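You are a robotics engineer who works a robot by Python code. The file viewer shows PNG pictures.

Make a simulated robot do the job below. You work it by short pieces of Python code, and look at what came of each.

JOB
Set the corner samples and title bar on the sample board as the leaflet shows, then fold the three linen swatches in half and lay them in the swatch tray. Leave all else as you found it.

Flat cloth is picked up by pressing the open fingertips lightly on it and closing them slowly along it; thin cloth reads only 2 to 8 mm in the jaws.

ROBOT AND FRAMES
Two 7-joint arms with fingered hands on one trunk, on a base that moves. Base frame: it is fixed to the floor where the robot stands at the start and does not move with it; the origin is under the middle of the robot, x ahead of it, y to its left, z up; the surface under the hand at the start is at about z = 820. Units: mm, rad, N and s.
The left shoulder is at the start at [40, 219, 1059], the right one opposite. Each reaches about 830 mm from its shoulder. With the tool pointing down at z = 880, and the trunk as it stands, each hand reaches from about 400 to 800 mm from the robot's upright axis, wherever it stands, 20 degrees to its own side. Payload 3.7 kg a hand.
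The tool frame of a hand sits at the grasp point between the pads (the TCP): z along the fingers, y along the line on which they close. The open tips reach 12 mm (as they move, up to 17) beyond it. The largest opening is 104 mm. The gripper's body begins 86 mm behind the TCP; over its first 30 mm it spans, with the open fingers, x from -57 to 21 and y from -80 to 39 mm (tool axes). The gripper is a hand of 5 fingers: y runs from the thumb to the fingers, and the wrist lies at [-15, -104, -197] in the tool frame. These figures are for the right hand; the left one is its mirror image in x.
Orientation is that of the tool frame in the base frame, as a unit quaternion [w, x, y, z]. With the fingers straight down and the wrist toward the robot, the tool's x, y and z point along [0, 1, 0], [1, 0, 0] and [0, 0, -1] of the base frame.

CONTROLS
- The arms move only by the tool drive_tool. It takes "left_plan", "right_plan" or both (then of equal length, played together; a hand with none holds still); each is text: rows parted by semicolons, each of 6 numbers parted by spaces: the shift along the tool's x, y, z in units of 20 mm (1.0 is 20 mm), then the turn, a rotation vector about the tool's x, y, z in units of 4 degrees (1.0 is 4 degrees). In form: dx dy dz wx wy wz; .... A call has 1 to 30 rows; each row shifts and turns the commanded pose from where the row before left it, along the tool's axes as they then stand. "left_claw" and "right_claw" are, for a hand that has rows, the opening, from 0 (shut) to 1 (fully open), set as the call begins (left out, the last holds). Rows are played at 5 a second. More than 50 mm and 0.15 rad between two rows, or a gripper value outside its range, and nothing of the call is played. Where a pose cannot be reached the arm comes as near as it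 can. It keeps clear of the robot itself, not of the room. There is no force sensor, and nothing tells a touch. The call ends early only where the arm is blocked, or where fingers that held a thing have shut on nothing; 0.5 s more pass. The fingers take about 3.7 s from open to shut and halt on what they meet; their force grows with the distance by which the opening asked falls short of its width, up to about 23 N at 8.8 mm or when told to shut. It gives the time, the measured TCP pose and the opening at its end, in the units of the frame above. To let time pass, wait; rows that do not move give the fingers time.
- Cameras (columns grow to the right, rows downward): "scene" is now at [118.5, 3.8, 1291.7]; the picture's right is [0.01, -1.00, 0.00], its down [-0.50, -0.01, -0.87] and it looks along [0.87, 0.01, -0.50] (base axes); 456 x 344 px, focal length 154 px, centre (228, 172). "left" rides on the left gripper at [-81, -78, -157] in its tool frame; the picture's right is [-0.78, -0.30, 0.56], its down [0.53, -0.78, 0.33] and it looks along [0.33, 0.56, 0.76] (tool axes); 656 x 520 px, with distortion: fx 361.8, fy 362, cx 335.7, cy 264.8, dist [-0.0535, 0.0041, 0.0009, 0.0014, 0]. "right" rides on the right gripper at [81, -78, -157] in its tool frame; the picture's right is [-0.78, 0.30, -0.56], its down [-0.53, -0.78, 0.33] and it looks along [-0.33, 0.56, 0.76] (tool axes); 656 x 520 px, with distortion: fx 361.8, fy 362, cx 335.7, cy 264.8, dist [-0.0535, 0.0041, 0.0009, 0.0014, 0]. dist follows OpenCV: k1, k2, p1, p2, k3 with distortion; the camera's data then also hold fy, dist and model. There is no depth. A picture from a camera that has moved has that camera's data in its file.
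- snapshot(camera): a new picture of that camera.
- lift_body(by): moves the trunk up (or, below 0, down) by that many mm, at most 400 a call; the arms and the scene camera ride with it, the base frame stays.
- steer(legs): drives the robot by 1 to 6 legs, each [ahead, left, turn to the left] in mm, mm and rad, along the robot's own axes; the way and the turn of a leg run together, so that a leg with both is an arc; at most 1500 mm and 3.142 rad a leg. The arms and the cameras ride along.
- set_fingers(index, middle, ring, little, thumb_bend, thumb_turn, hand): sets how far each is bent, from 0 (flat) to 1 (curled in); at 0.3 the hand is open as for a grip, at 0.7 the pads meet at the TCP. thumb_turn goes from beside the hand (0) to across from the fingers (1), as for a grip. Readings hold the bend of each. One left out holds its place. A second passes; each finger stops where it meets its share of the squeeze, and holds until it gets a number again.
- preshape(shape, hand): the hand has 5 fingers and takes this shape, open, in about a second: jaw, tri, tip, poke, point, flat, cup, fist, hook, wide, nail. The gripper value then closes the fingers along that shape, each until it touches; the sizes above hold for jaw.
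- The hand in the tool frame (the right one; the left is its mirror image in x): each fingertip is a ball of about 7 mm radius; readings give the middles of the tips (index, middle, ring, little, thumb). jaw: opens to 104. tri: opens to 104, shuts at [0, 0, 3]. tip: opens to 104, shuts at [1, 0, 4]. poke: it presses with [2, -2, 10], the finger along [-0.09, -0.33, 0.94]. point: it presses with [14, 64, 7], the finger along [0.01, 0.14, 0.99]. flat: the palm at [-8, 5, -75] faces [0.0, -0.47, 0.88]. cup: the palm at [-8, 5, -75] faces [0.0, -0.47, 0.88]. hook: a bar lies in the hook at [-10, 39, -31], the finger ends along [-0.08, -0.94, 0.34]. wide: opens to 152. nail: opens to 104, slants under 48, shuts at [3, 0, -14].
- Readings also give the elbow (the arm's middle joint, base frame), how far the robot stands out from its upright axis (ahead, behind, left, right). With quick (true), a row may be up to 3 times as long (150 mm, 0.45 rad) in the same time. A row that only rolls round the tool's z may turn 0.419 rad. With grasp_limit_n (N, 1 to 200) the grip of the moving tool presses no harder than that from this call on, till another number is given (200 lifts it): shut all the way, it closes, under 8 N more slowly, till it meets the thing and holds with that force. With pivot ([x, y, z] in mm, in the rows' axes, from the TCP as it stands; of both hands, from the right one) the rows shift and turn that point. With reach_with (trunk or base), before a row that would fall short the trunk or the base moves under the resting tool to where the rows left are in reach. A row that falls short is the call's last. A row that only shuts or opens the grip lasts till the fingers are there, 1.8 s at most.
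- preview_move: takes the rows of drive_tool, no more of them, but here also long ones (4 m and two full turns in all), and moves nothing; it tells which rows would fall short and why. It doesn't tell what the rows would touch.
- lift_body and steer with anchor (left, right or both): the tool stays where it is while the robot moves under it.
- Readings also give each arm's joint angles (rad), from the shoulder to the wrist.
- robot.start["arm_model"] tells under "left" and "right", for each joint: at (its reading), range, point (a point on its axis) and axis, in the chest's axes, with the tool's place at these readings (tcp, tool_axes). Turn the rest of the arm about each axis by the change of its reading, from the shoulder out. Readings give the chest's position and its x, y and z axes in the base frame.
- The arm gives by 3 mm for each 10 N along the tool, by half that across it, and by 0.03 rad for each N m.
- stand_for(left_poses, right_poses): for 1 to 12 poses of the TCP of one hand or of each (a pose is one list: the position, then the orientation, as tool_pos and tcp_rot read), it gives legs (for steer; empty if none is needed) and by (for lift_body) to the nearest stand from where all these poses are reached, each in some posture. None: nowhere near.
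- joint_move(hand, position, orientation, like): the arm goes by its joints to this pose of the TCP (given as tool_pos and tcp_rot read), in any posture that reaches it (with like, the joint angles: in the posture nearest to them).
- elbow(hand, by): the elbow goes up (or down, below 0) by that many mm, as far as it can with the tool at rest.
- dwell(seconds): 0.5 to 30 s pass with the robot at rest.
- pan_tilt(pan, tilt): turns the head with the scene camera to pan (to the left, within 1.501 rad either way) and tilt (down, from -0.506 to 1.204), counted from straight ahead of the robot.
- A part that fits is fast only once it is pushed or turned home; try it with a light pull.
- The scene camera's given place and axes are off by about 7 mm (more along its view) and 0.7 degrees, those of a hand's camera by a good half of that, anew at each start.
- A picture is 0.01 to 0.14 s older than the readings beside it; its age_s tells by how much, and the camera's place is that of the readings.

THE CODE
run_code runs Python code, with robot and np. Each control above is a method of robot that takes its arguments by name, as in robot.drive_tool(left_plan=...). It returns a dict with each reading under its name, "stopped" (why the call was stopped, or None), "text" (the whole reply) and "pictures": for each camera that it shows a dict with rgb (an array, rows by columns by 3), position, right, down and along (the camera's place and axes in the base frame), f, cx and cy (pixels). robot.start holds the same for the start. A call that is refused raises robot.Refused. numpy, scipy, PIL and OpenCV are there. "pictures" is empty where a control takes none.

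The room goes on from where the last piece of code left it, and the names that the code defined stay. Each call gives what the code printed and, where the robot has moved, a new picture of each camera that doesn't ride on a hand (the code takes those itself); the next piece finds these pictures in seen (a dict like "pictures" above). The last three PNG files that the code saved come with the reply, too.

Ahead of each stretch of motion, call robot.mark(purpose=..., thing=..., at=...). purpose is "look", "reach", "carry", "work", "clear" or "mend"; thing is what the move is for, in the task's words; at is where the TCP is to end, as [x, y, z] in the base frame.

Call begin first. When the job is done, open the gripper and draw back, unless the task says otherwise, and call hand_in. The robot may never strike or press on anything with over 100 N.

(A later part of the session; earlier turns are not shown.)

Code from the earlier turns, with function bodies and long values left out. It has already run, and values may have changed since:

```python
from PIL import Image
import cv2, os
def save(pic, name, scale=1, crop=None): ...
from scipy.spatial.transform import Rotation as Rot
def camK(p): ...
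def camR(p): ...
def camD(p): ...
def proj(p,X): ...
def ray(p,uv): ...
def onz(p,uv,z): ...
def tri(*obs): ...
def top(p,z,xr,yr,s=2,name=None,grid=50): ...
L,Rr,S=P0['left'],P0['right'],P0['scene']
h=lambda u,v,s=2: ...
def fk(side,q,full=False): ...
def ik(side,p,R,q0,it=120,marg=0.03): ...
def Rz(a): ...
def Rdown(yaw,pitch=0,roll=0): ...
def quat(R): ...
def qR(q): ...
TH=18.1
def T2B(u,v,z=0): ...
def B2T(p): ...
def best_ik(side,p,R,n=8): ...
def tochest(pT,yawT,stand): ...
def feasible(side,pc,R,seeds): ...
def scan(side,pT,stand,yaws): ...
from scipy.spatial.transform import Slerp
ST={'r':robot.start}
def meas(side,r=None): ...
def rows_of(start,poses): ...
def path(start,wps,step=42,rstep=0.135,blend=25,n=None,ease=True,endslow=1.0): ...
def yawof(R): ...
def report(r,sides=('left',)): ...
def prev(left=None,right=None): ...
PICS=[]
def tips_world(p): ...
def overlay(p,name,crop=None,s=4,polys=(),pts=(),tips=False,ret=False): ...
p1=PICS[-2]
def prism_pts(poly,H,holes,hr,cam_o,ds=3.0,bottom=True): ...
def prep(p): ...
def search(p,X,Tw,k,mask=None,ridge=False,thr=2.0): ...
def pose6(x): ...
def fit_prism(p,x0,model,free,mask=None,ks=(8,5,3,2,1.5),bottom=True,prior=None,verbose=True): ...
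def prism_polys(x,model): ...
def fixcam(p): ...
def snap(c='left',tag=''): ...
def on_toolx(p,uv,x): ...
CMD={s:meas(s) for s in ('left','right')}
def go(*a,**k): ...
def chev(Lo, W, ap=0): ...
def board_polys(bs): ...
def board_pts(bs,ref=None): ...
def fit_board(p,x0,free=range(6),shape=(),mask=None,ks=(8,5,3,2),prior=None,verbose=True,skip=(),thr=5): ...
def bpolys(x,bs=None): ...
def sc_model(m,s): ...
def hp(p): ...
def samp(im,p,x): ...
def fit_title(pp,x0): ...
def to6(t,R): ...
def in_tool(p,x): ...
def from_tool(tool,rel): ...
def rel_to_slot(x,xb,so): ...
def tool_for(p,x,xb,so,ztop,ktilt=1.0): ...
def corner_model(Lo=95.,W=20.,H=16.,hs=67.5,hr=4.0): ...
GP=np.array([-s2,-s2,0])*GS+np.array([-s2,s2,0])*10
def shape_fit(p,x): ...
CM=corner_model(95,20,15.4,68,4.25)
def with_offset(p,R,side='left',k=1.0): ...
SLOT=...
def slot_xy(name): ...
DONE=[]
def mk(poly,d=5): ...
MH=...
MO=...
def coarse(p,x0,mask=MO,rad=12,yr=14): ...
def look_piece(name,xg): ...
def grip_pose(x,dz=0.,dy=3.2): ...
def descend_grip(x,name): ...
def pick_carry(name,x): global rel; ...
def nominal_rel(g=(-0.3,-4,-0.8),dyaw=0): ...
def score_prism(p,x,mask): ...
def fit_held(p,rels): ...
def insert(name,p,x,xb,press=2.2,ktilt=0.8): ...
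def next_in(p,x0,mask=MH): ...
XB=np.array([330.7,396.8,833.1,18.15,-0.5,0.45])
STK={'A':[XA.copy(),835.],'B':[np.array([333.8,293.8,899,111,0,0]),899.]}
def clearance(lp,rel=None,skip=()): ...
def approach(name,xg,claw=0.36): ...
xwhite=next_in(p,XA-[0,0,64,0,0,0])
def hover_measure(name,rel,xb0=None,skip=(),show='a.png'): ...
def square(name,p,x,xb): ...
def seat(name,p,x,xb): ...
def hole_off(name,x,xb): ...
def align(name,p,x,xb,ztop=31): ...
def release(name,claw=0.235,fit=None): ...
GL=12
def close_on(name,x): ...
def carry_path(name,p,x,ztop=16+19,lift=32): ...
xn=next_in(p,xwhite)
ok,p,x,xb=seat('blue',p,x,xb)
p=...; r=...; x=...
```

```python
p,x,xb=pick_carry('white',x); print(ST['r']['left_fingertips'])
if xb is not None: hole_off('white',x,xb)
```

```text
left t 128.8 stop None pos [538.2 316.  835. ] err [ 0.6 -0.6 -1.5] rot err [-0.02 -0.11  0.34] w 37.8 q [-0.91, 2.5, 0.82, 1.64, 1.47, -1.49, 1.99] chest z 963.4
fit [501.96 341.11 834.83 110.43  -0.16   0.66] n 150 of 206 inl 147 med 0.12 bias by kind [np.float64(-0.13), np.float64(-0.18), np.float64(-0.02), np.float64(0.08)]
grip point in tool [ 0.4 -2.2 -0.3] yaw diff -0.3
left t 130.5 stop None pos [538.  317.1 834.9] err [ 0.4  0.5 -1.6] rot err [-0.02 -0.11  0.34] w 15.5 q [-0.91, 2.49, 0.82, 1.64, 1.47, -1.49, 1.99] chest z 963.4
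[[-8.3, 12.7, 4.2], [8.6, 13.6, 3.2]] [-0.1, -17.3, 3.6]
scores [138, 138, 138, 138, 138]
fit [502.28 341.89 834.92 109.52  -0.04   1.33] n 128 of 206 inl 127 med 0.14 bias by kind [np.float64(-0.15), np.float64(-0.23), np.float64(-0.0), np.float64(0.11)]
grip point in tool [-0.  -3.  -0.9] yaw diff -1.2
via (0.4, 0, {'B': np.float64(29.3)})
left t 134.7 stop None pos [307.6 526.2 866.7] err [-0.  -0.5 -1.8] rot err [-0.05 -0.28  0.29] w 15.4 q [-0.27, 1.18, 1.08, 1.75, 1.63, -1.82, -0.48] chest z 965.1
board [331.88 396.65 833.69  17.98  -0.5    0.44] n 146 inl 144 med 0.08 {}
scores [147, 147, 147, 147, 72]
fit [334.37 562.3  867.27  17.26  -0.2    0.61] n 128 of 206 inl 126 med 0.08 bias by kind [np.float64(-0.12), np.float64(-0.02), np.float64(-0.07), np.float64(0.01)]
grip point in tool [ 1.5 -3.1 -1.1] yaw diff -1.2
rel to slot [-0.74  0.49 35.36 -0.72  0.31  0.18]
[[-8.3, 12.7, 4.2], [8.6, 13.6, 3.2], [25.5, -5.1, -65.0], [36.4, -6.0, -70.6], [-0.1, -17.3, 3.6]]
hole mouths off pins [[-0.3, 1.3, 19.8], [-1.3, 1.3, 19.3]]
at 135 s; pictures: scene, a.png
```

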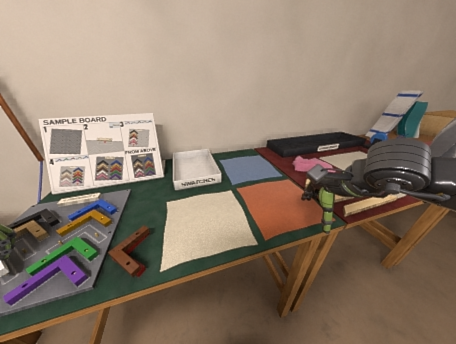

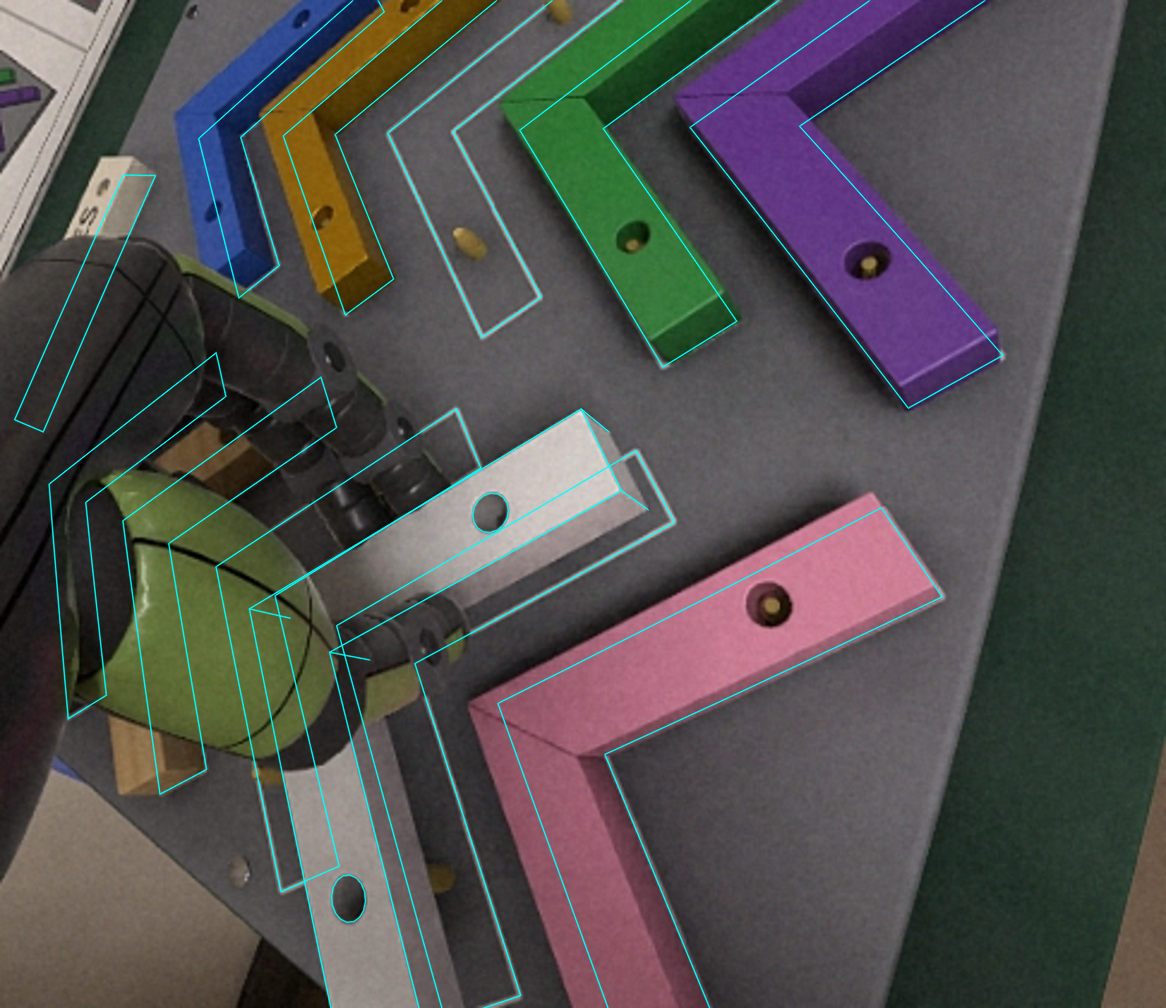

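```python
ok,p,x,xb=seat('white',p,x,xb)
if ok:
    r=release('white',0.245,(p,x,xb))
    if r['left_gripper_width']<21: r=go(left=[CMD['left']])
    p,x=approach('brown',np.array([333.8,295.6,850.4,104,0,0]))
```

```text
left t 135.9 stop None pos [309.1 524.5 846.1] err [ 0.3 -1.4 -0.9] rot err [ 0.   -0.29  0.3 ] w 15.4 q [-0.28, 1.13, 1.06, 1.78, 1.6, -1.79, -0.49] chest z 965.2
board [331.86 396.68 833.78  17.98  -0.52   0.33] n 106 inl 101 med 0.09 {}
scores [143, 143, 143, 143, 67]
fit [335.58 560.93 846.86  18.11  -0.15   0.8 ] n 128 of 206 inl 128 med 0.11 bias by kind [np.float64(-0.08), np.float64(-0.1), np.float64(-0.02), np.float64(0.05)]
grip point in tool [ 1.5 -2.8 -1.4] yaw diff -1.1
rel to slot [ 0.15 -1.04 14.79  0.14  0.37  0.46]
hole offsets [[0.1, -1.2, 15.5], [0.2, -1.2, 15.0]]
SEATED
left t 137.2 stop None pos [309.4 524.8 845.1] err [ 0.6 -1.1 -1.9] rot err [ 0.04 -0.13  0.3 ] w 24.2 q [-0.28, 1.12, 1.06, 1.78, 1.6, -1.79, -0.49] chest z 965.1
lift 40 {'B': np.float64(18.0)}
left t 141.2 stop None pos [368.6 267.1 878.8] err [ 1.4 -0.5 -1.6] rot err [ 0.11 -0.03  0.04] w 37.4 q [-0.6, 2.31, 0.92, 2.3, 1.62, -1.71, 2.25] chest z 964.2
coarse [334.1 296.4 850.4 105.    0.    0. ]
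fit [333.82 296.1  849.92 105.34  -0.08   1.  ] n 160 of 206 inl 143 med 0.21 bias by kind [np.float64(-0.17), np.float64(-0.2), np.float64(-0.1), np.float64(0.08)]
at 141 s; pictures: scene, a.png, b.png
```

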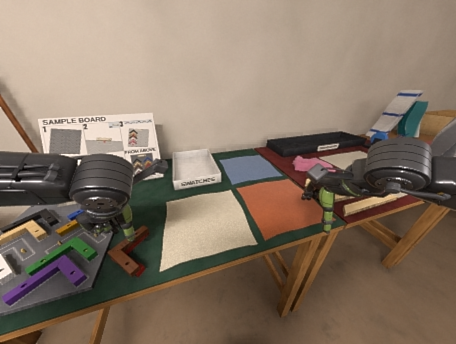

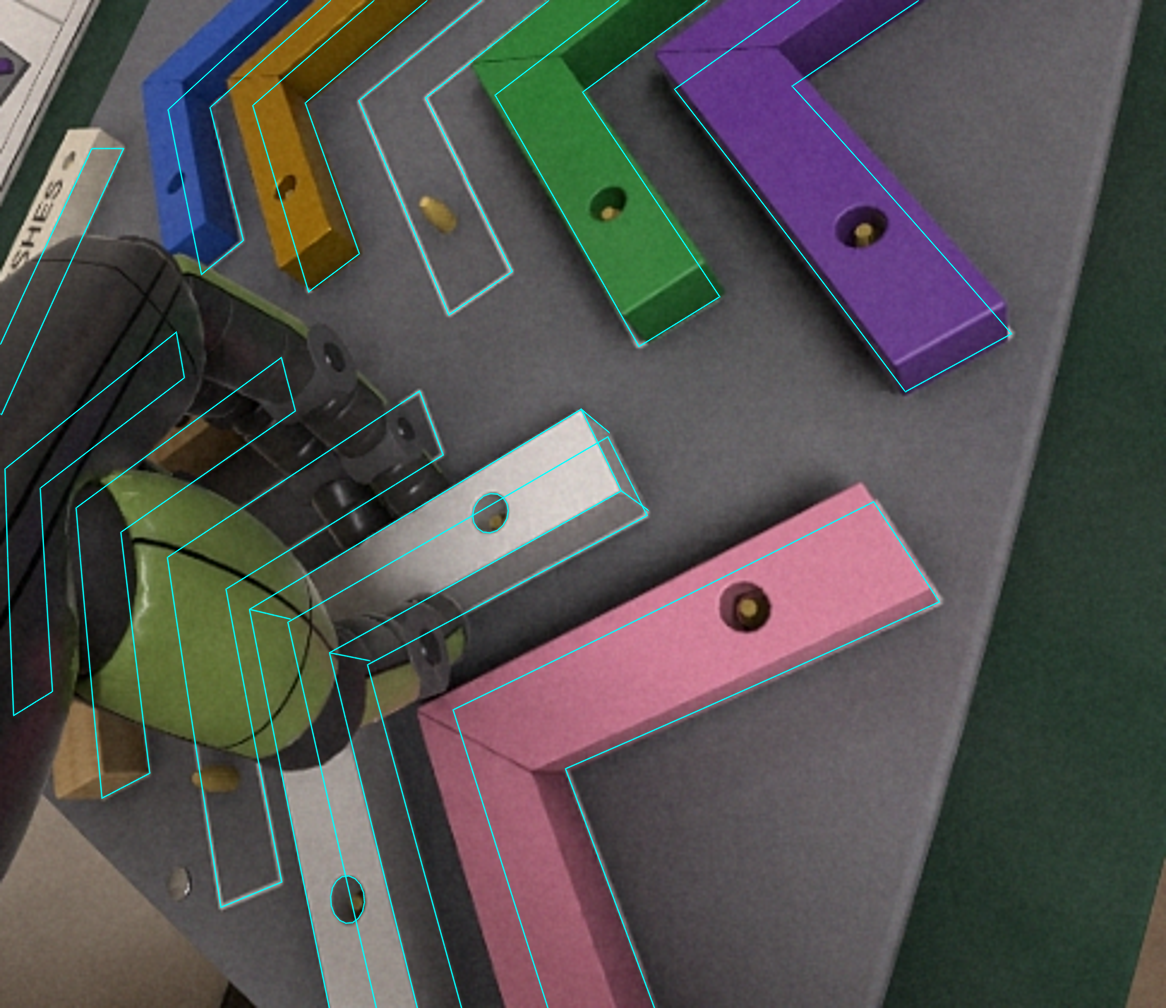

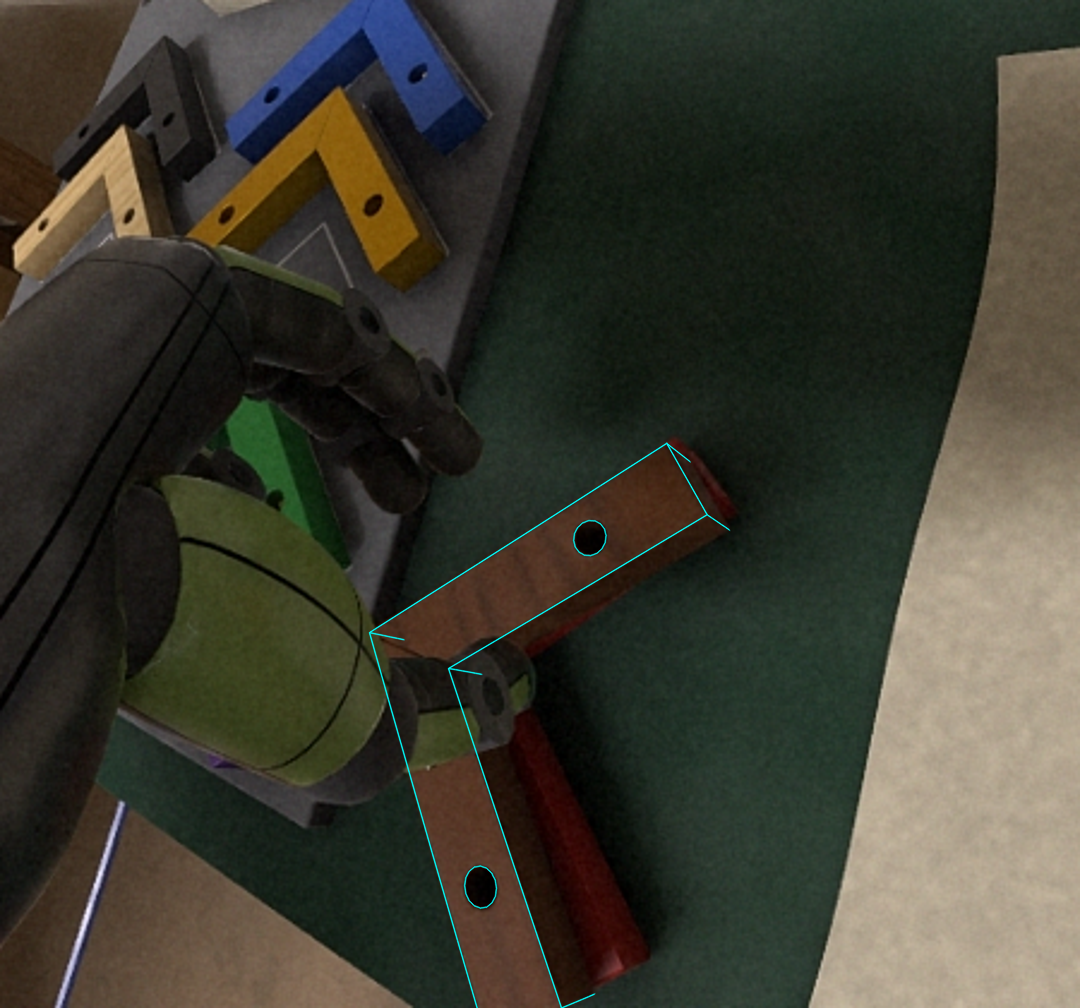

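```python
ph_=[q for q in PICS if q['tag']=='hover white'][-1]
f=lambda u,v:((u+.5)/2.4-.5+170,(v+.5)/2.4-.5+100)
print('tips',ph_['tips'][[0,1,4]].tolist())
print('DIP',on_toolx(ph_,f(404,430),-15.5),'PIP',on_toolx(ph_,f(336,357),-17),'thumb IP',on_toolx(ph_,f(429,652),-9))
q=dict(ph_); q['rgb']=(255*(q['rgb']/255.)**0.6).astype(np.uint8); overlay(q,'a.png',(260,220,400,400),7,tips=True)
```

```text
tips [[-8.3, 12.7, 4.2], [8.6, 13.6, 3.2], [-0.1, -17.3, 3.6]]
DIP [-15.5  20.4  -9.9] PIP [-17.   29.8 -32.4] thumb IP [ -9.  -29.9 -19.8]
at 141 s; pictures: a.png
```

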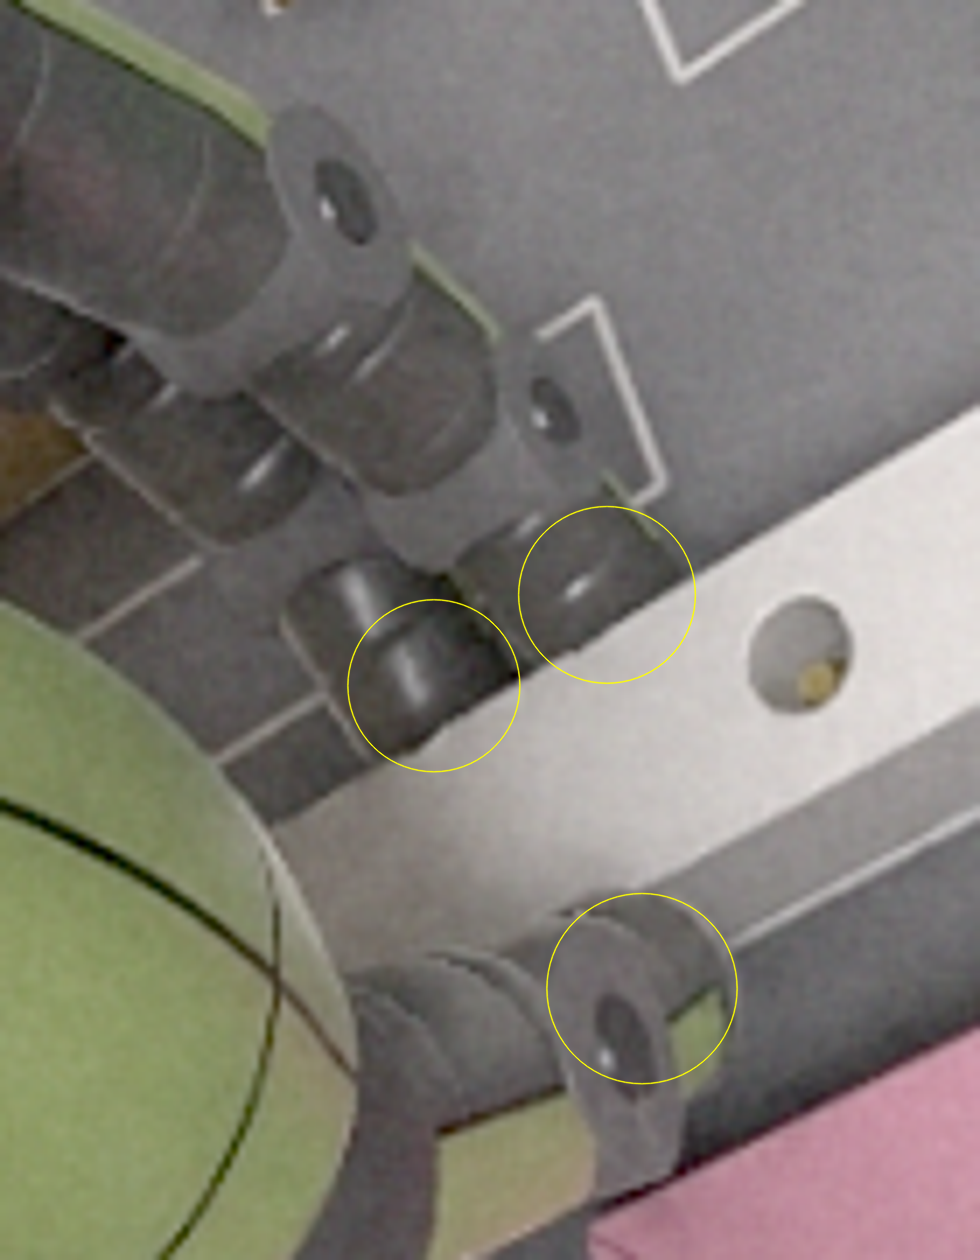

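```python
DZ=1.2
def descend_grip(x,name):
    pg,Rg=grip_pose(x,DZ); tgt=with_offset(pg,Rg,k=0.9)
    robot.mark(purpose='reach',thing=name+' corner sample',at=pg.round().tolist())
    r=go(left=path(CMD['left'],[(tgt[0]+[0,0,14],Rg),tgt],step=14,blend=8,n=4))
    p=snap('left','at '+name); xc=coarse(p,x,yr=6)
    x=fit_prism(p,xc,CM,range(6),mask=MO,prior=[50,50,2,20,.7,.7],ks=(4,3,2,1.5))
    t,R=p['tool']; a,A=pose6(x); g=R.T@(a+A@GP-t); dyaw=x[3]-45-yawof(R); print('grip point in tool',g.round(1),'yaw diff',round(dyaw,1))
    ok=abs(g[0])<4 and abs(g[1]+3)<3 and -2.5<g[2]<1.4 and abs(dyaw)<3 and not r['bad']
    return p,x,ok
XB=np.array([331.8,396.6,834.1,18.1,-0.53,0.43])
p,x,xb=pick_carry('brown',x); print(ST['r']['left_fingertips'])
if xb is not None: hole_off('brown',x,xb)
```

```text
left t 142.3 stop None pos [368.3 268.7 850.9] err [ 1.8 -0.7 -1.7] rot err [ 0.22 -0.06  0.12] w 37.4 q [-0.65, 2.33, 0.88, 2.33, 1.56, -1.67, 2.33] chest z 964.2
fit [333.82 295.71 850.89 105.16  -0.24   0.72] n 147 of 206 inl 124 med 0.23 bias by kind [np.float64(-0.31), np.float64(-0.15), np.float64(-0.14), np.float64(0.04)]
grip point in tool [ 0.4 -3.7 -0.6] yaw diff -0.3
left t 144.0 stop None pos [368.3 268.8 851.2] err [ 1.8 -0.6 -1.4] rot err [ 0.22 -0.06  0.12] w 13.6 q [-0.65, 2.32, 0.88, 2.33, 1.56, -1.67, 2.33] chest z 964.2
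[[-8.4, 12.0, 4.5], [8.9, 13.5, 3.8]] [-0.1, -18.3, 2.8]
scores [123, 123, 123, 123, 123]
fit [334.18 296.58 850.94 104.18   0.26   1.15] n 127 of 206 inl 120 med 0.22 bias by kind [np.float64(-0.21), np.float64(-0.26), np.float64(-0.06), np.float64(0.06)]
grip point in tool [ 0.6 -3.6 -0.4] yaw diff -1.3
via (0.4, 0, {'B': np.float64(37.3)})
left t 148.2 stop None pos [359.6 542.7 867.6] err [-0.5 -0.6 -1.5] rot err [ 0.03 -0.35  0.5 ] w 13.4 q [-0.27, 1.34, 0.89, 1.57, 1.7, -1.63, -0.54] chest z 963.8
board [331.87 396.4  834.06  18.02  -0.53   0.39] n 129 inl 126 med 0.08 {}
scores [133, 133, 133, 133, 71]
fit [385.69 578.96 868.16  17.     0.59   0.24] n 129 of 206 inl 117 med 0.16 bias by kind [np.float64(-0.11), np.float64(-0.11), np.float64(-0.06), np.float64(0.1)]
grip point in tool [ 1.4 -3.9 -0.5] yaw diff -1.6
rel to slot [-0.59  0.63 36.27 -1.02  1.13 -0.14]
[[-8.4, 12.0, 4.5], [8.9, 13.5, 3.8], [24.8, -4.2, -65.4], [37.5, -4.4, -71.1], [0.0, -17.9, 2.6]]
hole mouths off pins [[0.2, 1.9, 20.9], [-1.3, 1.9, 19.3]]
at 148 s; pictures: scene, a.png
```

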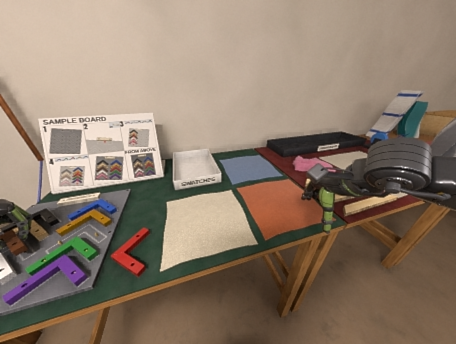

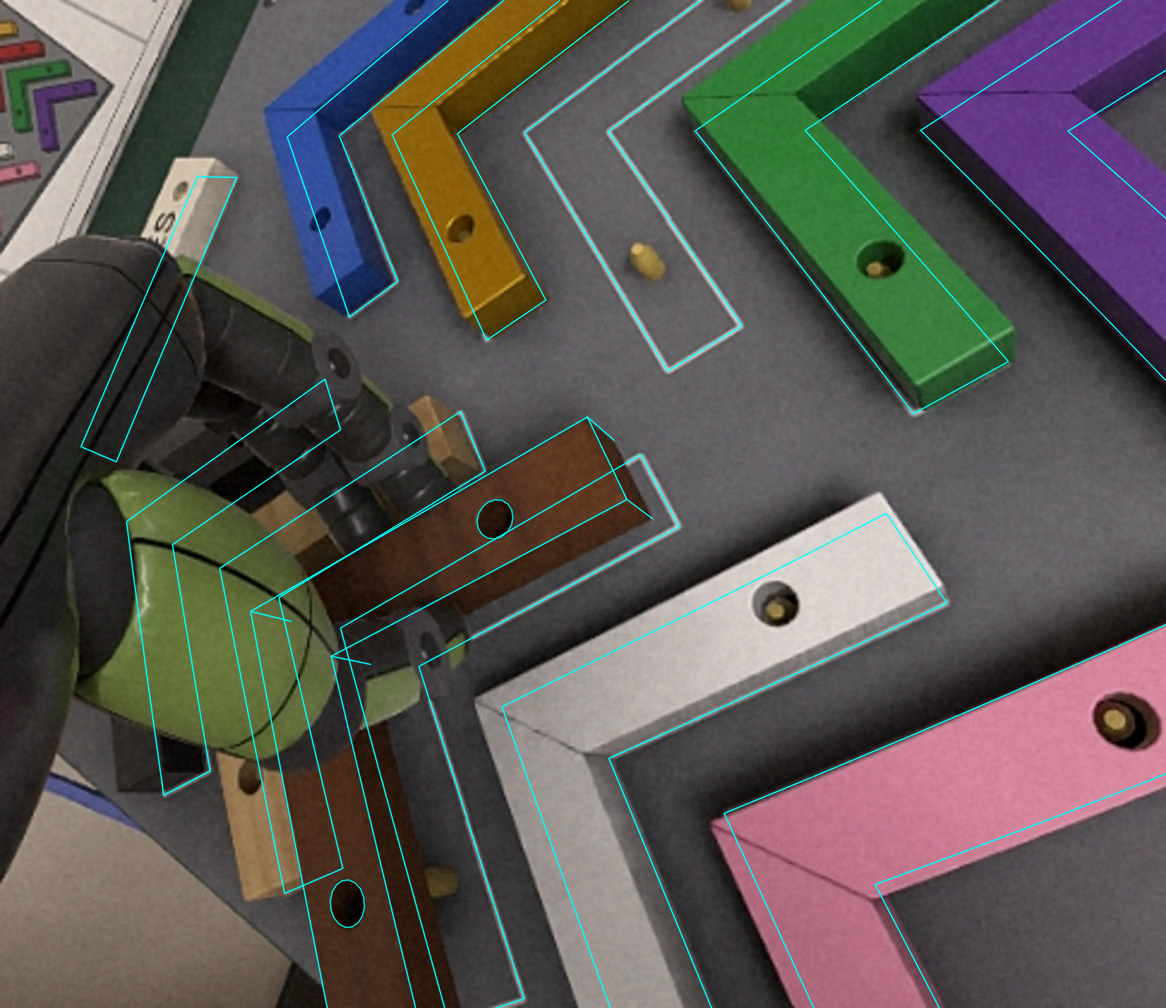

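```python
ok,p,x,xb=seat('brown',p,x,xb)
if ok:
    r=release('brown',0.235,(p,x,xb)); print(r['left_fingertips'])
    if r['left_gripper_width']<21: r=go(left=[CMD['left']])
    p,x=approach('red',np.array([333.8,295.8,834.6,110,0,0]),claw=None)
```

```text
left t 149.6 stop None pos [361.2 541.1 848.5] err [-0.3 -1.   1.4] rot err [ 0.15 -0.66  0.4 ] w 13.7 q [-0.28, 1.3, 0.87, 1.59, 1.67, -1.59, -0.54] chest z 964.1
board [331.92 396.64 833.91  18.01  -0.59   0.33] n 91 inl 91 med 0.08 {}
scores [130, 130, 130, 130, 79]
fit [385.91 578.44 849.2   18.79   0.07  -1.11] n 129 of 206 inl 122 med 0.15 bias by kind [np.float64(-0.16), np.float64(-0.08), np.float64(-0.11), np.float64(0.07)]
grip point in tool [ 1.5 -4.3 -0.1] yaw diff -0.7
rel to slot [-0.53  0.03 17.51  0.77  0.65 -1.45]
hole offsets [[-1.1, -0.7, 16.6], [0.1, -0.7, 15.6]]
NOT SEATED
at 150 s; pictures: scene, a.png
```

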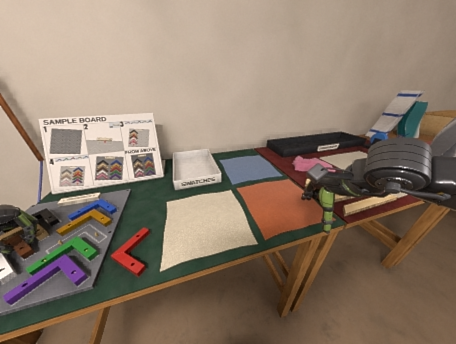

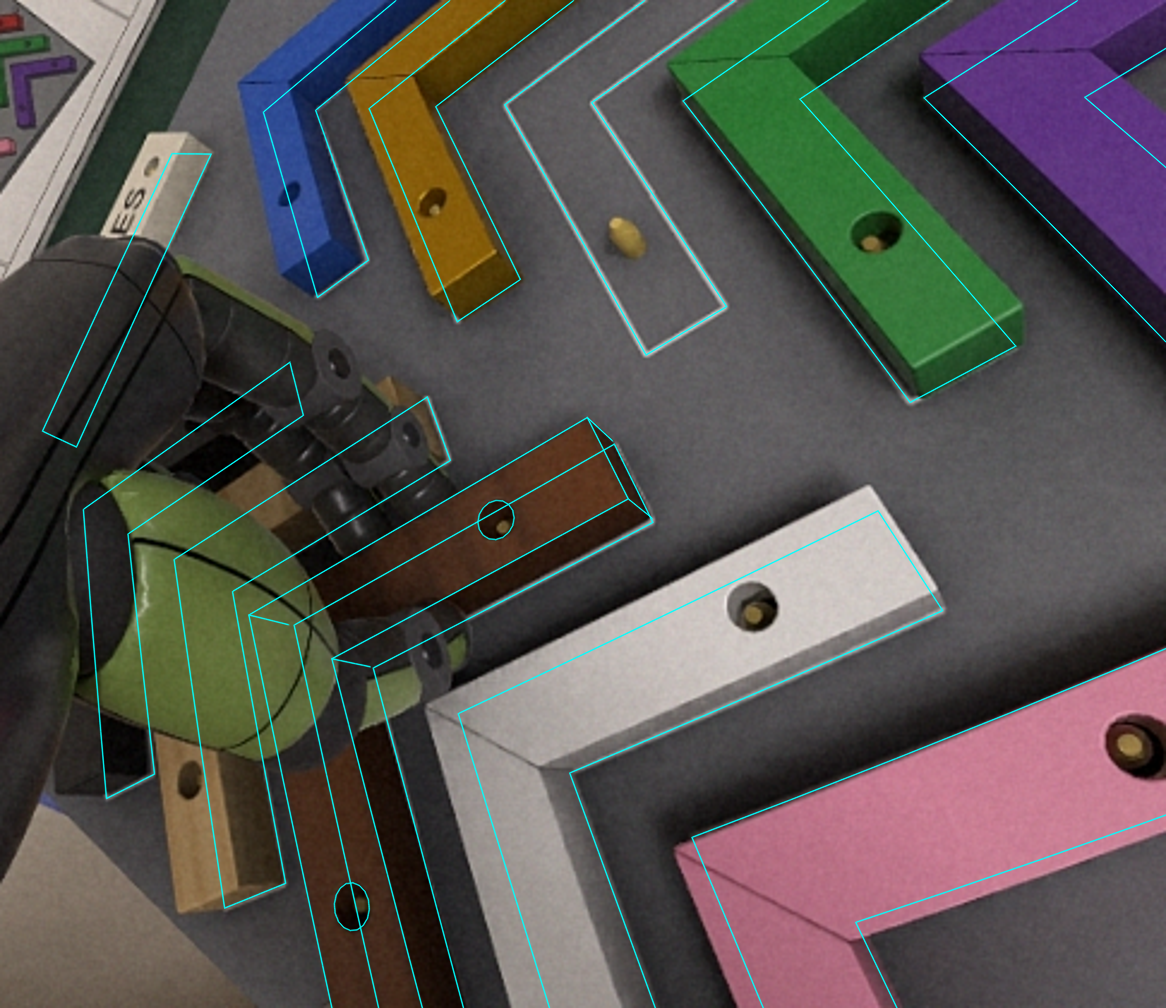

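```python
c,Rc=CMD['left']; robot.mark(purpose='clear',thing='brown corner sample',at=(c+[0,0,30]).round().tolist())
r=go(left=[(c+[0,0,3.5],Rc),(c+[0,0,3.5],Rc)],lc=0.235); print(r['left_fingertips'])
if r['left_gripper_width']<21: r=go(left=[CMD['left']])
p=snap('left','rel brown'); xb=fit_board(p,xb,mask=MH,ks=(3,2),prior=[.4,.4,.4,.1,.1,.1],skip=['T','L3']+[SLOT[n] for n in DONE])
x=fit_prism(p,to6(*(lambda t,R:(t+R@[*slot_xy('brown'),15.5],R))(*pose6(xb))),CM,range(6),mask=MH|MO,prior=[50,50,4,20,3,3],ks=(4,3,2,1.5))
e=rel_to_slot(x,xb,slot_xy('brown')); print(e.round(2)); overlay(p,'a.png',(170,100,656,520),2.4,polys=prism_polys(x,CM))
if e[2]<16.7 and r['left_gripper_width']>21:
    DONE.append('brown'); p,x=approach('red',np.array([333.8,295.8,834.6,110,0,0]),claw=None)
```

```text
left t 150.5 stop None pos [360.6 541.1 848.9] err [-0.9 -1.  -1.7] rot err [-0.   -0.21  0.3 ] w 21.8 q [-0.28, 1.3, 0.87, 1.59, 1.68, -1.6, -0.54] chest z 964.0
[[-9.0, 16.1, 3.2], [8.0, 13.9, 1.5], [24.8, -4.2, -65.4], [37.5, -4.4, -71.1], [0.2, -22.2, 3.4]]
board [331.91 396.6  833.86  18.    -0.64   0.31] n 91 inl 91 med 0.08 {}
fit [384.98 578.76 846.9   18.39  -0.32   0.45] n 126 of 206 inl 117 med 0.15 bias by kind [np.float64(-0.2), np.float64(-0.11), np.float64(-0.09), np.float64(0.11)]
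[-1.31  0.68 15.36  0.4   0.32  0.13]
lift 40 {'B': np.float64(18.7)}
left t 154.0 stop None pos [371.8 269.7 863.3] err [ 1.9 -1.8 -1.3] rot err [ 0.26 -0.41  0.4 ] w 24.4 q [-0.64, 2.35, 0.89, 2.28, 1.62, -1.71, 2.37] chest z 964.5
coarse [334.8 295.8 834.6 110.    0.    0. ]
fit [333.84 295.38 834.25 110.31  -0.26   0.85] n 156 of 206 inl 149 med 0.15 bias by kind [np.float64(-0.12), np.float64(-0.18), np.float64(-0.06), np.float64(0.02)]
at 154 s; pictures: scene, a.png, b.png
```

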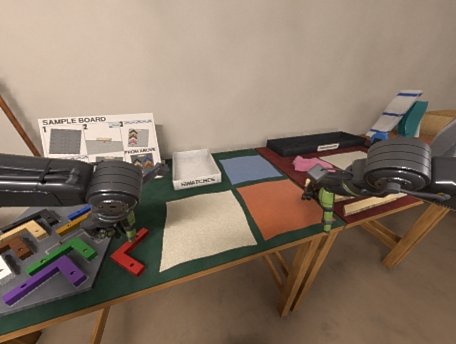

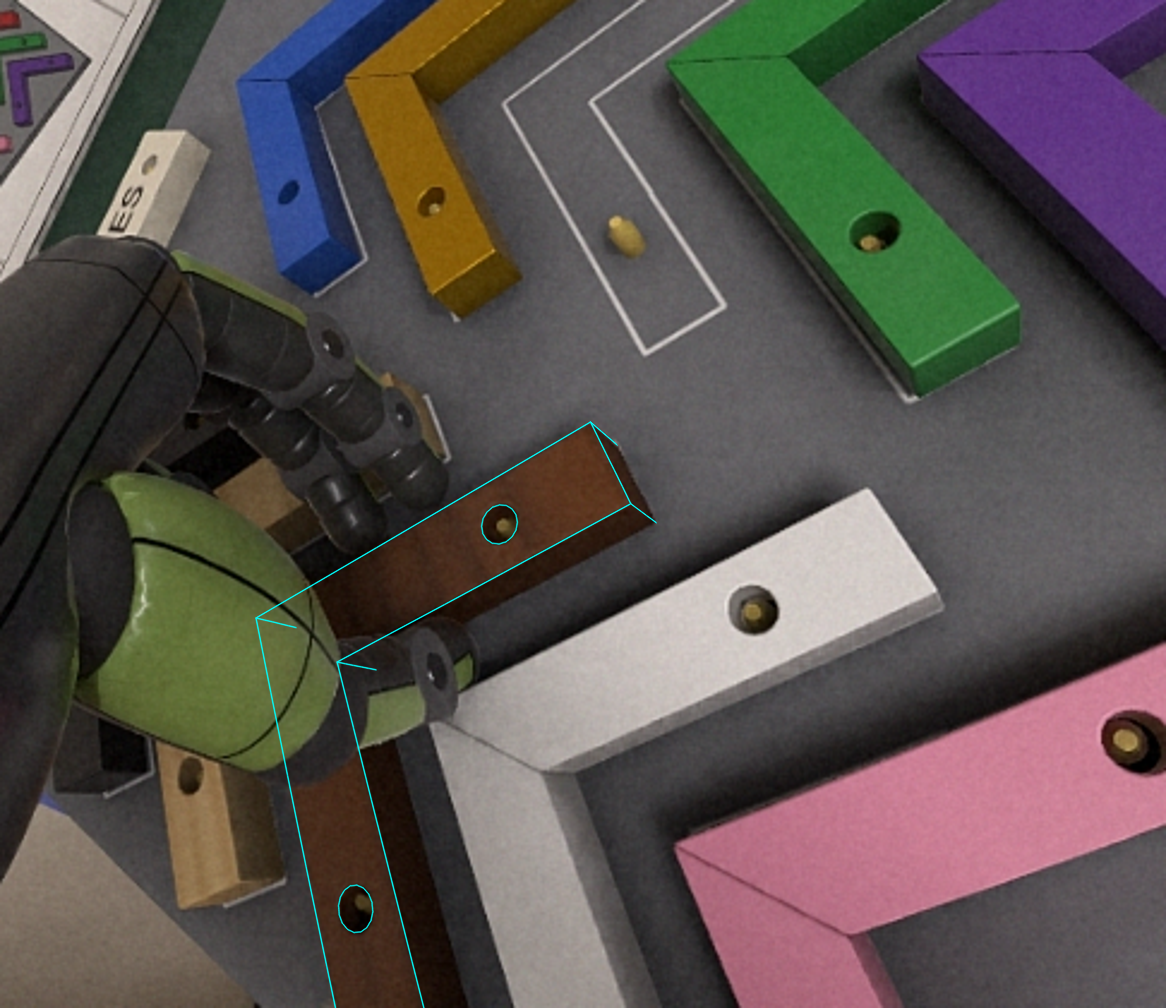

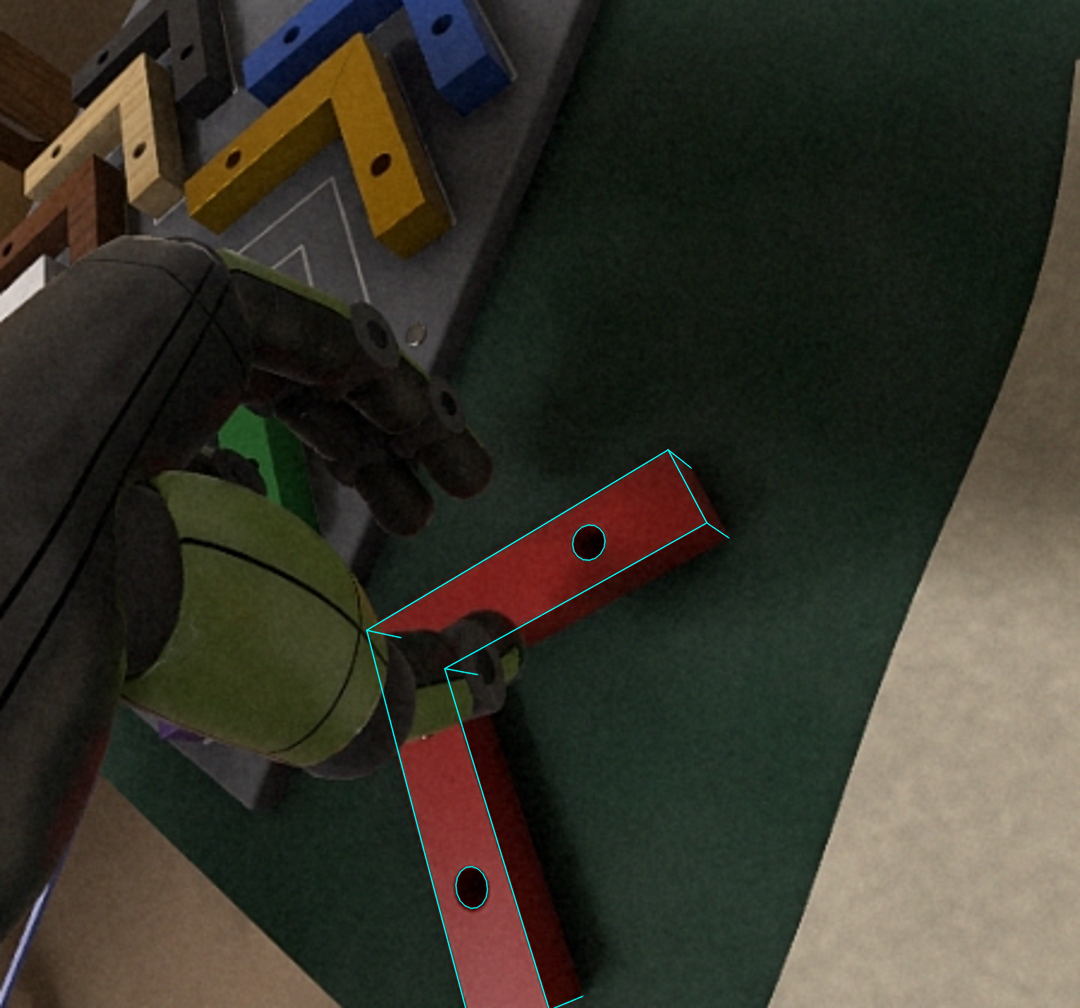

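```python
def descend_grip(x,name):
    pg,Rg=grip_pose(x,DZ); tgt=with_offset(pg,Rg,k=0.9)
    robot.mark(purpose='reach',thing=name+' corner sample',at=pg.round().tolist())
    r=go(left=path(CMD['left'],[(tgt[0]+[0,0,14],Rg),tgt],step=14,blend=8,n=5),lc=0.35)
    p=snap('left','at '+name); xc=coarse(p,x,yr=6)
    x=fit_prism(p,xc,CM,range(6),mask=MO,prior=[50,50,2,20,.7,.7],ks=(4,3,2,1.5))
    t,R=p['tool']; a,A=pose6(x); g=R.T@(a+A@GP-t); dyaw=x[3]-45-yawof(R); print('grip point in tool',g.round(1),'yaw diff',round(dyaw,1))
    ok=abs(g[0])<4 and abs(g[1]+3)<3 and -2.5<g[2]<1.4 and abs(dyaw)<3 and not r['bad']
    return p,x,ok
XB=np.array([330.2,396.75,832.6,18.14,-0.47,0.57])
p,x,xb=pick_carry('red',x); print(ST['r']['left_fingertips'])
if xb is not None: hole_off('red',x,xb)
```

```text
left t 156.1 stop None pos [369.6 272.6 834.6] err [ 1.2 -0.2 -2. ] rot err [ 0.15 -0.38 -0.02] w 35.2 q [-0.71, 2.34, 0.86, 2.32, 1.55, -1.68, 2.43] chest z 964.4
fit [333.97 295.72 834.53 110.33  -0.18   0.71] n 147 of 206 inl 137 med 0.14 bias by kind [np.float64(-0.12), np.float64(-0.13), np.float64(-0.02), np.float64(0.06)]
grip point in tool [-1.  -3.9 -0.5] yaw diff 0.0
left t 157.6 stop None pos [369.6 272.5 834.6] err [ 1.2 -0.3 -2. ] rot err [ 0.15 -0.38 -0.02] w 15.5 q [-0.71, 2.34, 0.86, 2.32, 1.55, -1.68, 2.43] chest z 964.4
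[[-9.1, 14.5, 3.6], [7.7, 14.8, 4.8]] [-0.1, -14.5, 3.1]
scores [123, 123, 123, 74, 70]
fit [335.31 298.01 835.09 110.27  -0.57   0.91] n 130 of 206 inl 121 med 0.18 bias by kind [np.float64(-0.12), np.float64(-0.32), np.float64(-0.0), np.float64(0.05)]
grip point in tool [-1.2 -1.2 -1.3] yaw diff -0.0
via (0.4, 0, {})
left t 161.6 stop None pos [407.6 395.2 867.3] err [ 0.5 -0.  -1.5] rot err [-0.07 -0.15  0.2 ] w 15.8 q [-0.42, 1.56, 0.77, 1.92, 1.76, -1.26, -0.1] chest z 963.9
board [330.39 396.44 832.45  18.03  -0.43   0.68] n 37 inl 36 med 0.05 {}
scores [142, 142, 142, 142, 78]
fit [433.52 430.39 868.22  20.08  -0.37   0.64] n 131 of 206 inl 131 med 0.13 bias by kind [np.float64(-0.22), np.float64(-0.06), np.float64(-0.16), np.float64(-0.02)]
grip point in tool [-0.2 -1.3 -1.5] yaw diff 1.7
rel to slot [ 0.14  0.08 37.06  2.04  0.03 -0.06]
[[-9.1, 14.5, 3.6], [8.9, 14.7, 3.3], [25.1, -4.1, -64.9], [37.3, -4.6, -70.1], [-0.9, -14.7, 2.5]]
hole mouths off pins [[-1.3, -1.9, 21.0], [1.7, -1.9, 21.0]]
at 162 s; pictures: scene, a.png
```

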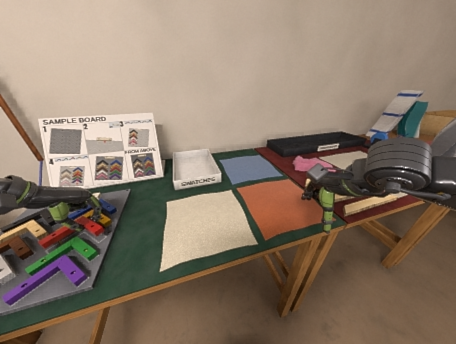

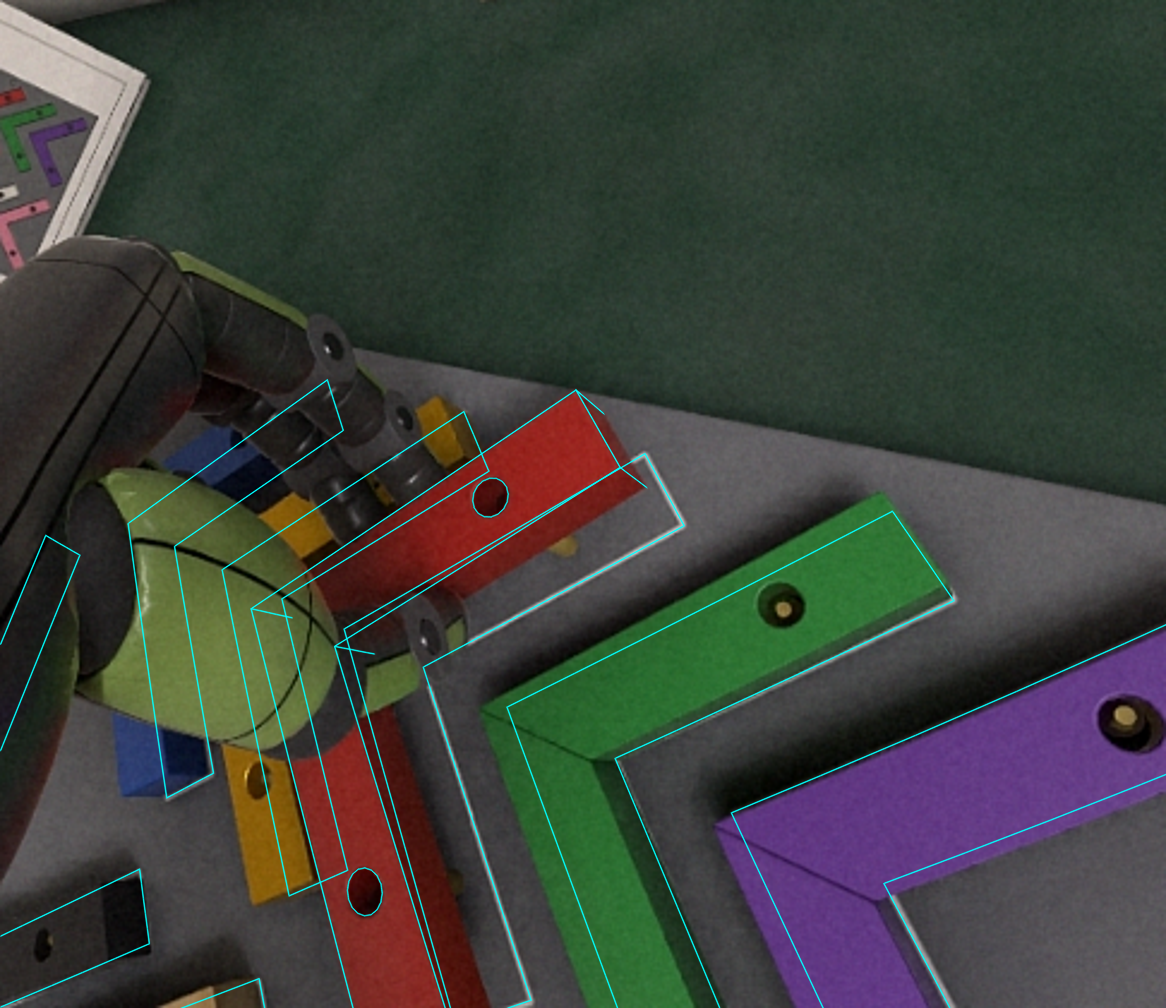

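```python
t,R=pose6(x); gp=t+R@GP; R2=Rz(-0.6)@R; xa=to6(gp-R2@GP,R2); rel=in_tool(p,xa)
r=insert('red',p,xa,xb,press=-0.5)
p,x,xb=hover_measure('red',rel,xb,skip=['R3']); off=hole_off('red',x,xb)
if np.hypot(off[:,0],off[:,1]).max()<2 and off[:,2].max()<3:
    c,Rc=CMD['left']; robot.mark(purpose='clear',thing='red corner sample',at=(c+[0,0,60]).round().tolist())
    r=go(left=[(c+[0,0,1.5],Rc),(c+[0,0,1.5],Rc)],lc=0.235); print(r['left_fingertips'])
    if r['left_gripper_width']<21: r=go(left=[CMD['left']])
    p=snap('left','rel red')
    x=fit_prism(p,to6(*(lambda t,R:(t+R@[*slot_xy('red'),15.5],R))(*pose6(xb))),CM,range(6),mask=MH|MO,prior=[50,50,4,20,3,3],ks=(4,3,2,1.5))
    print(rel_to_slot(x,xb,slot_xy('red')).round(2)); overlay(p,'a.png',(170,100,656,520),2.4,polys=prism_polys(x,CM))
```

```text
left t 162.9 stop None pos [406.5 395.  849.8] err [ 0.9 -0.8  1.5] rot err [-0.1  -0.49  0.15] w 15.0 q [-0.44, 1.52, 0.74, 1.94, 1.74, -1.23, -0.14] chest z 964.1
numpy/_core/fromnumeric.py:3860: RuntimeWarning: Mean of empty slice.
  return _methods._mean(a, axis=axis, dtype=dtype,
numpy/_core/_methods.py:144: RuntimeWarning: invalid value encountered in scalar divide
  ret = ret.dtype.type(ret / rcount)
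board [330.39 396.44 832.45  18.03  -0.43   0.68] n 0 inl 0 med nan {}
scores [126, 126, 126, 126, 87]
fit [432.75 430.51 850.49  18.86  -1.06  -0.2 ] n 126 of 206 inl 119 med 0.19 bias by kind [np.float64(-0.15), np.float64(-0.12), np.float64(-0.22), np.float64(0.0)]
grip point in tool [ 0.4 -2.1 -1. ] yaw diff 2.0
rel to slot [-0.34  0.56 19.33  0.82 -0.64 -0.89]
hole mouths off pins [[-0.7, -0.4, 2.0], [0.5, -0.4, 2.9]]
left t 163.8 stop None pos [406.1 395.3 849.4] err [ 0.5 -0.5 -0.4] rot err [-0.06 -0.33  0.15] w 20.5 q [-0.43, 1.52, 0.74, 1.94, 1.74, -1.23, -0.14] chest z 964.1
[[-9.1, 18.2, 3.6], [9.8, 16.9, 3.4], [25.1, -4.1, -64.9], [37.3, -4.6, -70.1], [0.5, -18.7, 4.3]]
left t 164.5 stop None pos [405.5 395.3 849.2] err [-0.1 -0.5 -0.6] rot err [-0.06 -0.33  0.15] w 21.4 q [-0.43, 1.52, 0.74, 1.94, 1.74, -1.24, -0.14] chest z 964.1
fit [431.92 431.36 847.2   19.18  -0.61   0.15] n 123 of 206 inl 118 med 0.2 bias by kind [np.float64(-0.35), np.float64(-0.11), np.float64(-0.16), np.float64(0.01)]
[-0.83  1.65 16.04  1.14 -0.19 -0.54]
at 164 s; pictures: scene, a.png
```

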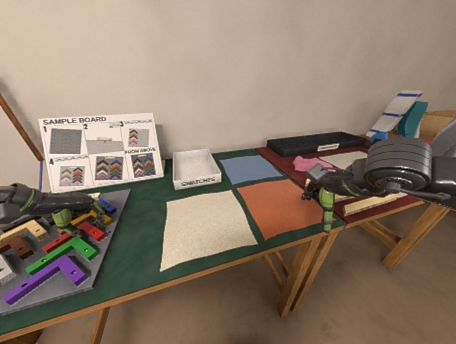

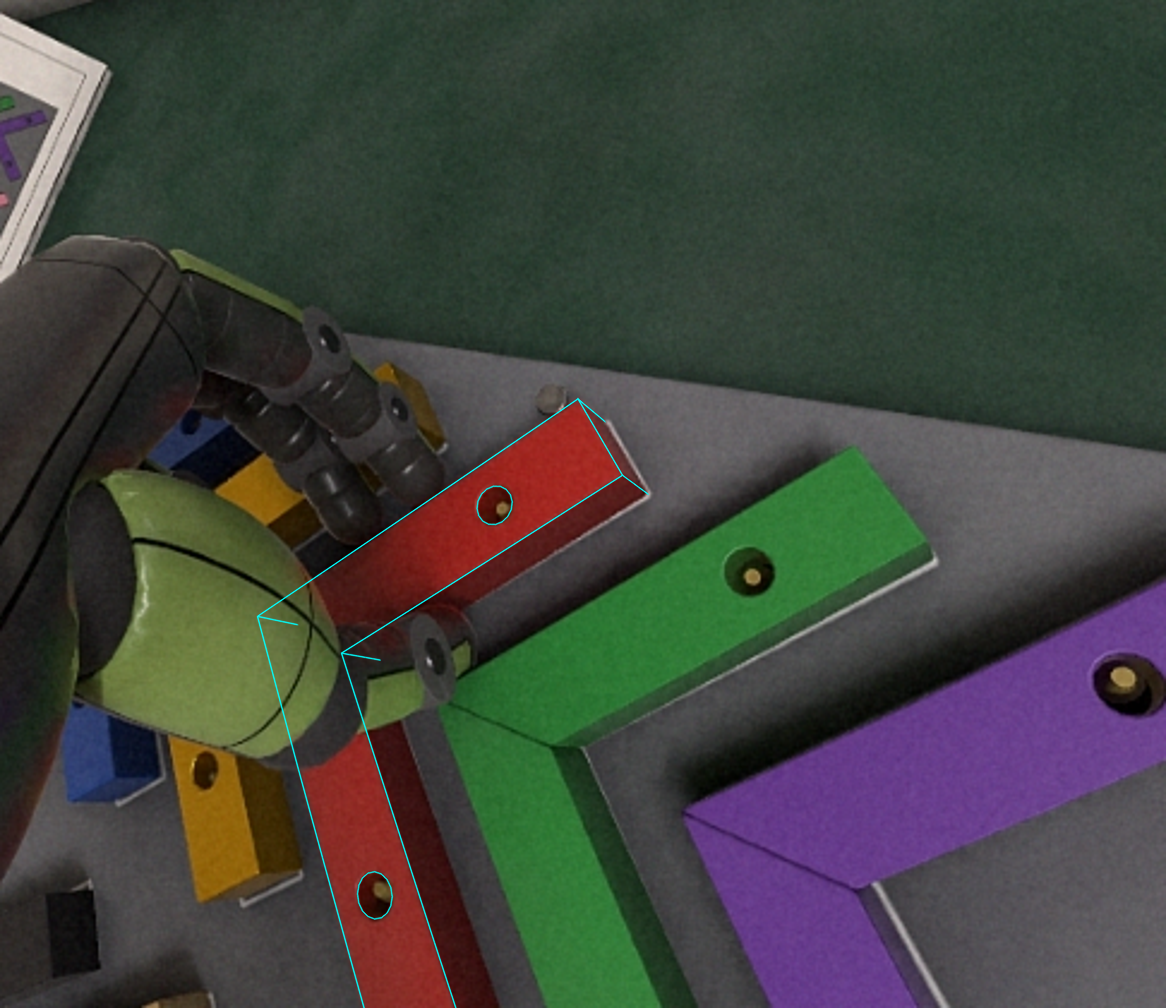

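```python
DONE.append('red')
def topT(p,z,ur,vr,s=2,name=None,grid=50,marks=()):
    us=np.arange(ur[1],ur[0],-1/s); vs=np.arange(vr[1],vr[0],-1/s)
    V,U=np.meshgrid(vs,us); X=np.stack([U,V,np.full_like(U,z)],-1)@Rz(TH).T
    uv=proj(p,X).astype(np.float32); d=(X-p['position'])@p['along']; r=np.linalg.norm(X-p['position'],axis=-1); uv[d<0.42*r]=-10
    im=cv2.remap(p['rgb'],uv[...,0],uv[...,1],cv2.INTER_CUBIC)
    if grid:
        for x in range(int(np.ceil(ur[0]/grid)*grid),int(ur[1]),grid):
            rr=int((ur[1]-x)*s); cv2.putText(im,str(x),(2,rr+4),0,0.4,(255,255,0),1)
            for y in range(int(np.ceil(vr[0]/grid)*grid),int(vr[1]),grid):
                cc=int((vr[1]-y)*s); cv2.drawMarker(im,(cc,rr),(0,255,255),0,5,1)
        for y in range(int(np.ceil(vr[0]/grid)*grid),int(vr[1]),grid):
            cc=int((vr[1]-y)*s); cv2.putText(im,str(y),(cc-12,12),0,0.4,(255,255,0),1)
    for m in marks: cv2.circle(im,(int((vr[1]-m[1])*s),int((ur[1]-m[0])*s)),4,(255,0,0),1)
    if name: Image.fromarray(im).save(name)
    return im
pr=[q for q in PICS if q['tag']=='park'][0]; sc=snap('scene')
topT(Rr,819,(290,1020),(-520,120),1.5,'a.png'); topT(pr,819,(290,1020),(-560,0),1.5,'b.png'); topT(sc,819,(280,1050),(-600,250),1.4,'c.png')
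for k,uv in dict(nl=(390,143),nr=(722,318),fr=(729,22),ml=(441,0)).items(): print(k,[B2T(onz(Rr,h(*uv),z)).round() for z in (864,)])
for k,uv in dict(fl=(757,113),nl=(1160,797)).items(): print(k,B2T(onz(p1,h(*uv),864)).round())
print('fl',[B2T(v) if i==0 else v for i,v in enumerate(tri((p1,h(757,113)),(L,h(549,28))))])
print('nl',[B2T(v) if i==0 else v for i,v in enumerate(tri((p1,h(1160,797)),(L,h(790,90)),(Rr,h(389,142))))])
```

```text
nl [array([664.,  19., 864.])]
nr [array([ 662., -174.,  864.])]
fr [array([ 963., -175.,  864.])]
ml [array([782.,  19., 864.])]
fl [968.  24. 864.]
nl [663.  21. 864.]
fl [array([960.36438819,  22.34305023, 866.6       ]), [2.4, 2.4]]
nl [array([661.91815926,  19.83936609, 864.4       ]), [1.4, 2.4, 1.4]]
at 164 s; pictures: a.png, b.png, c.png
```

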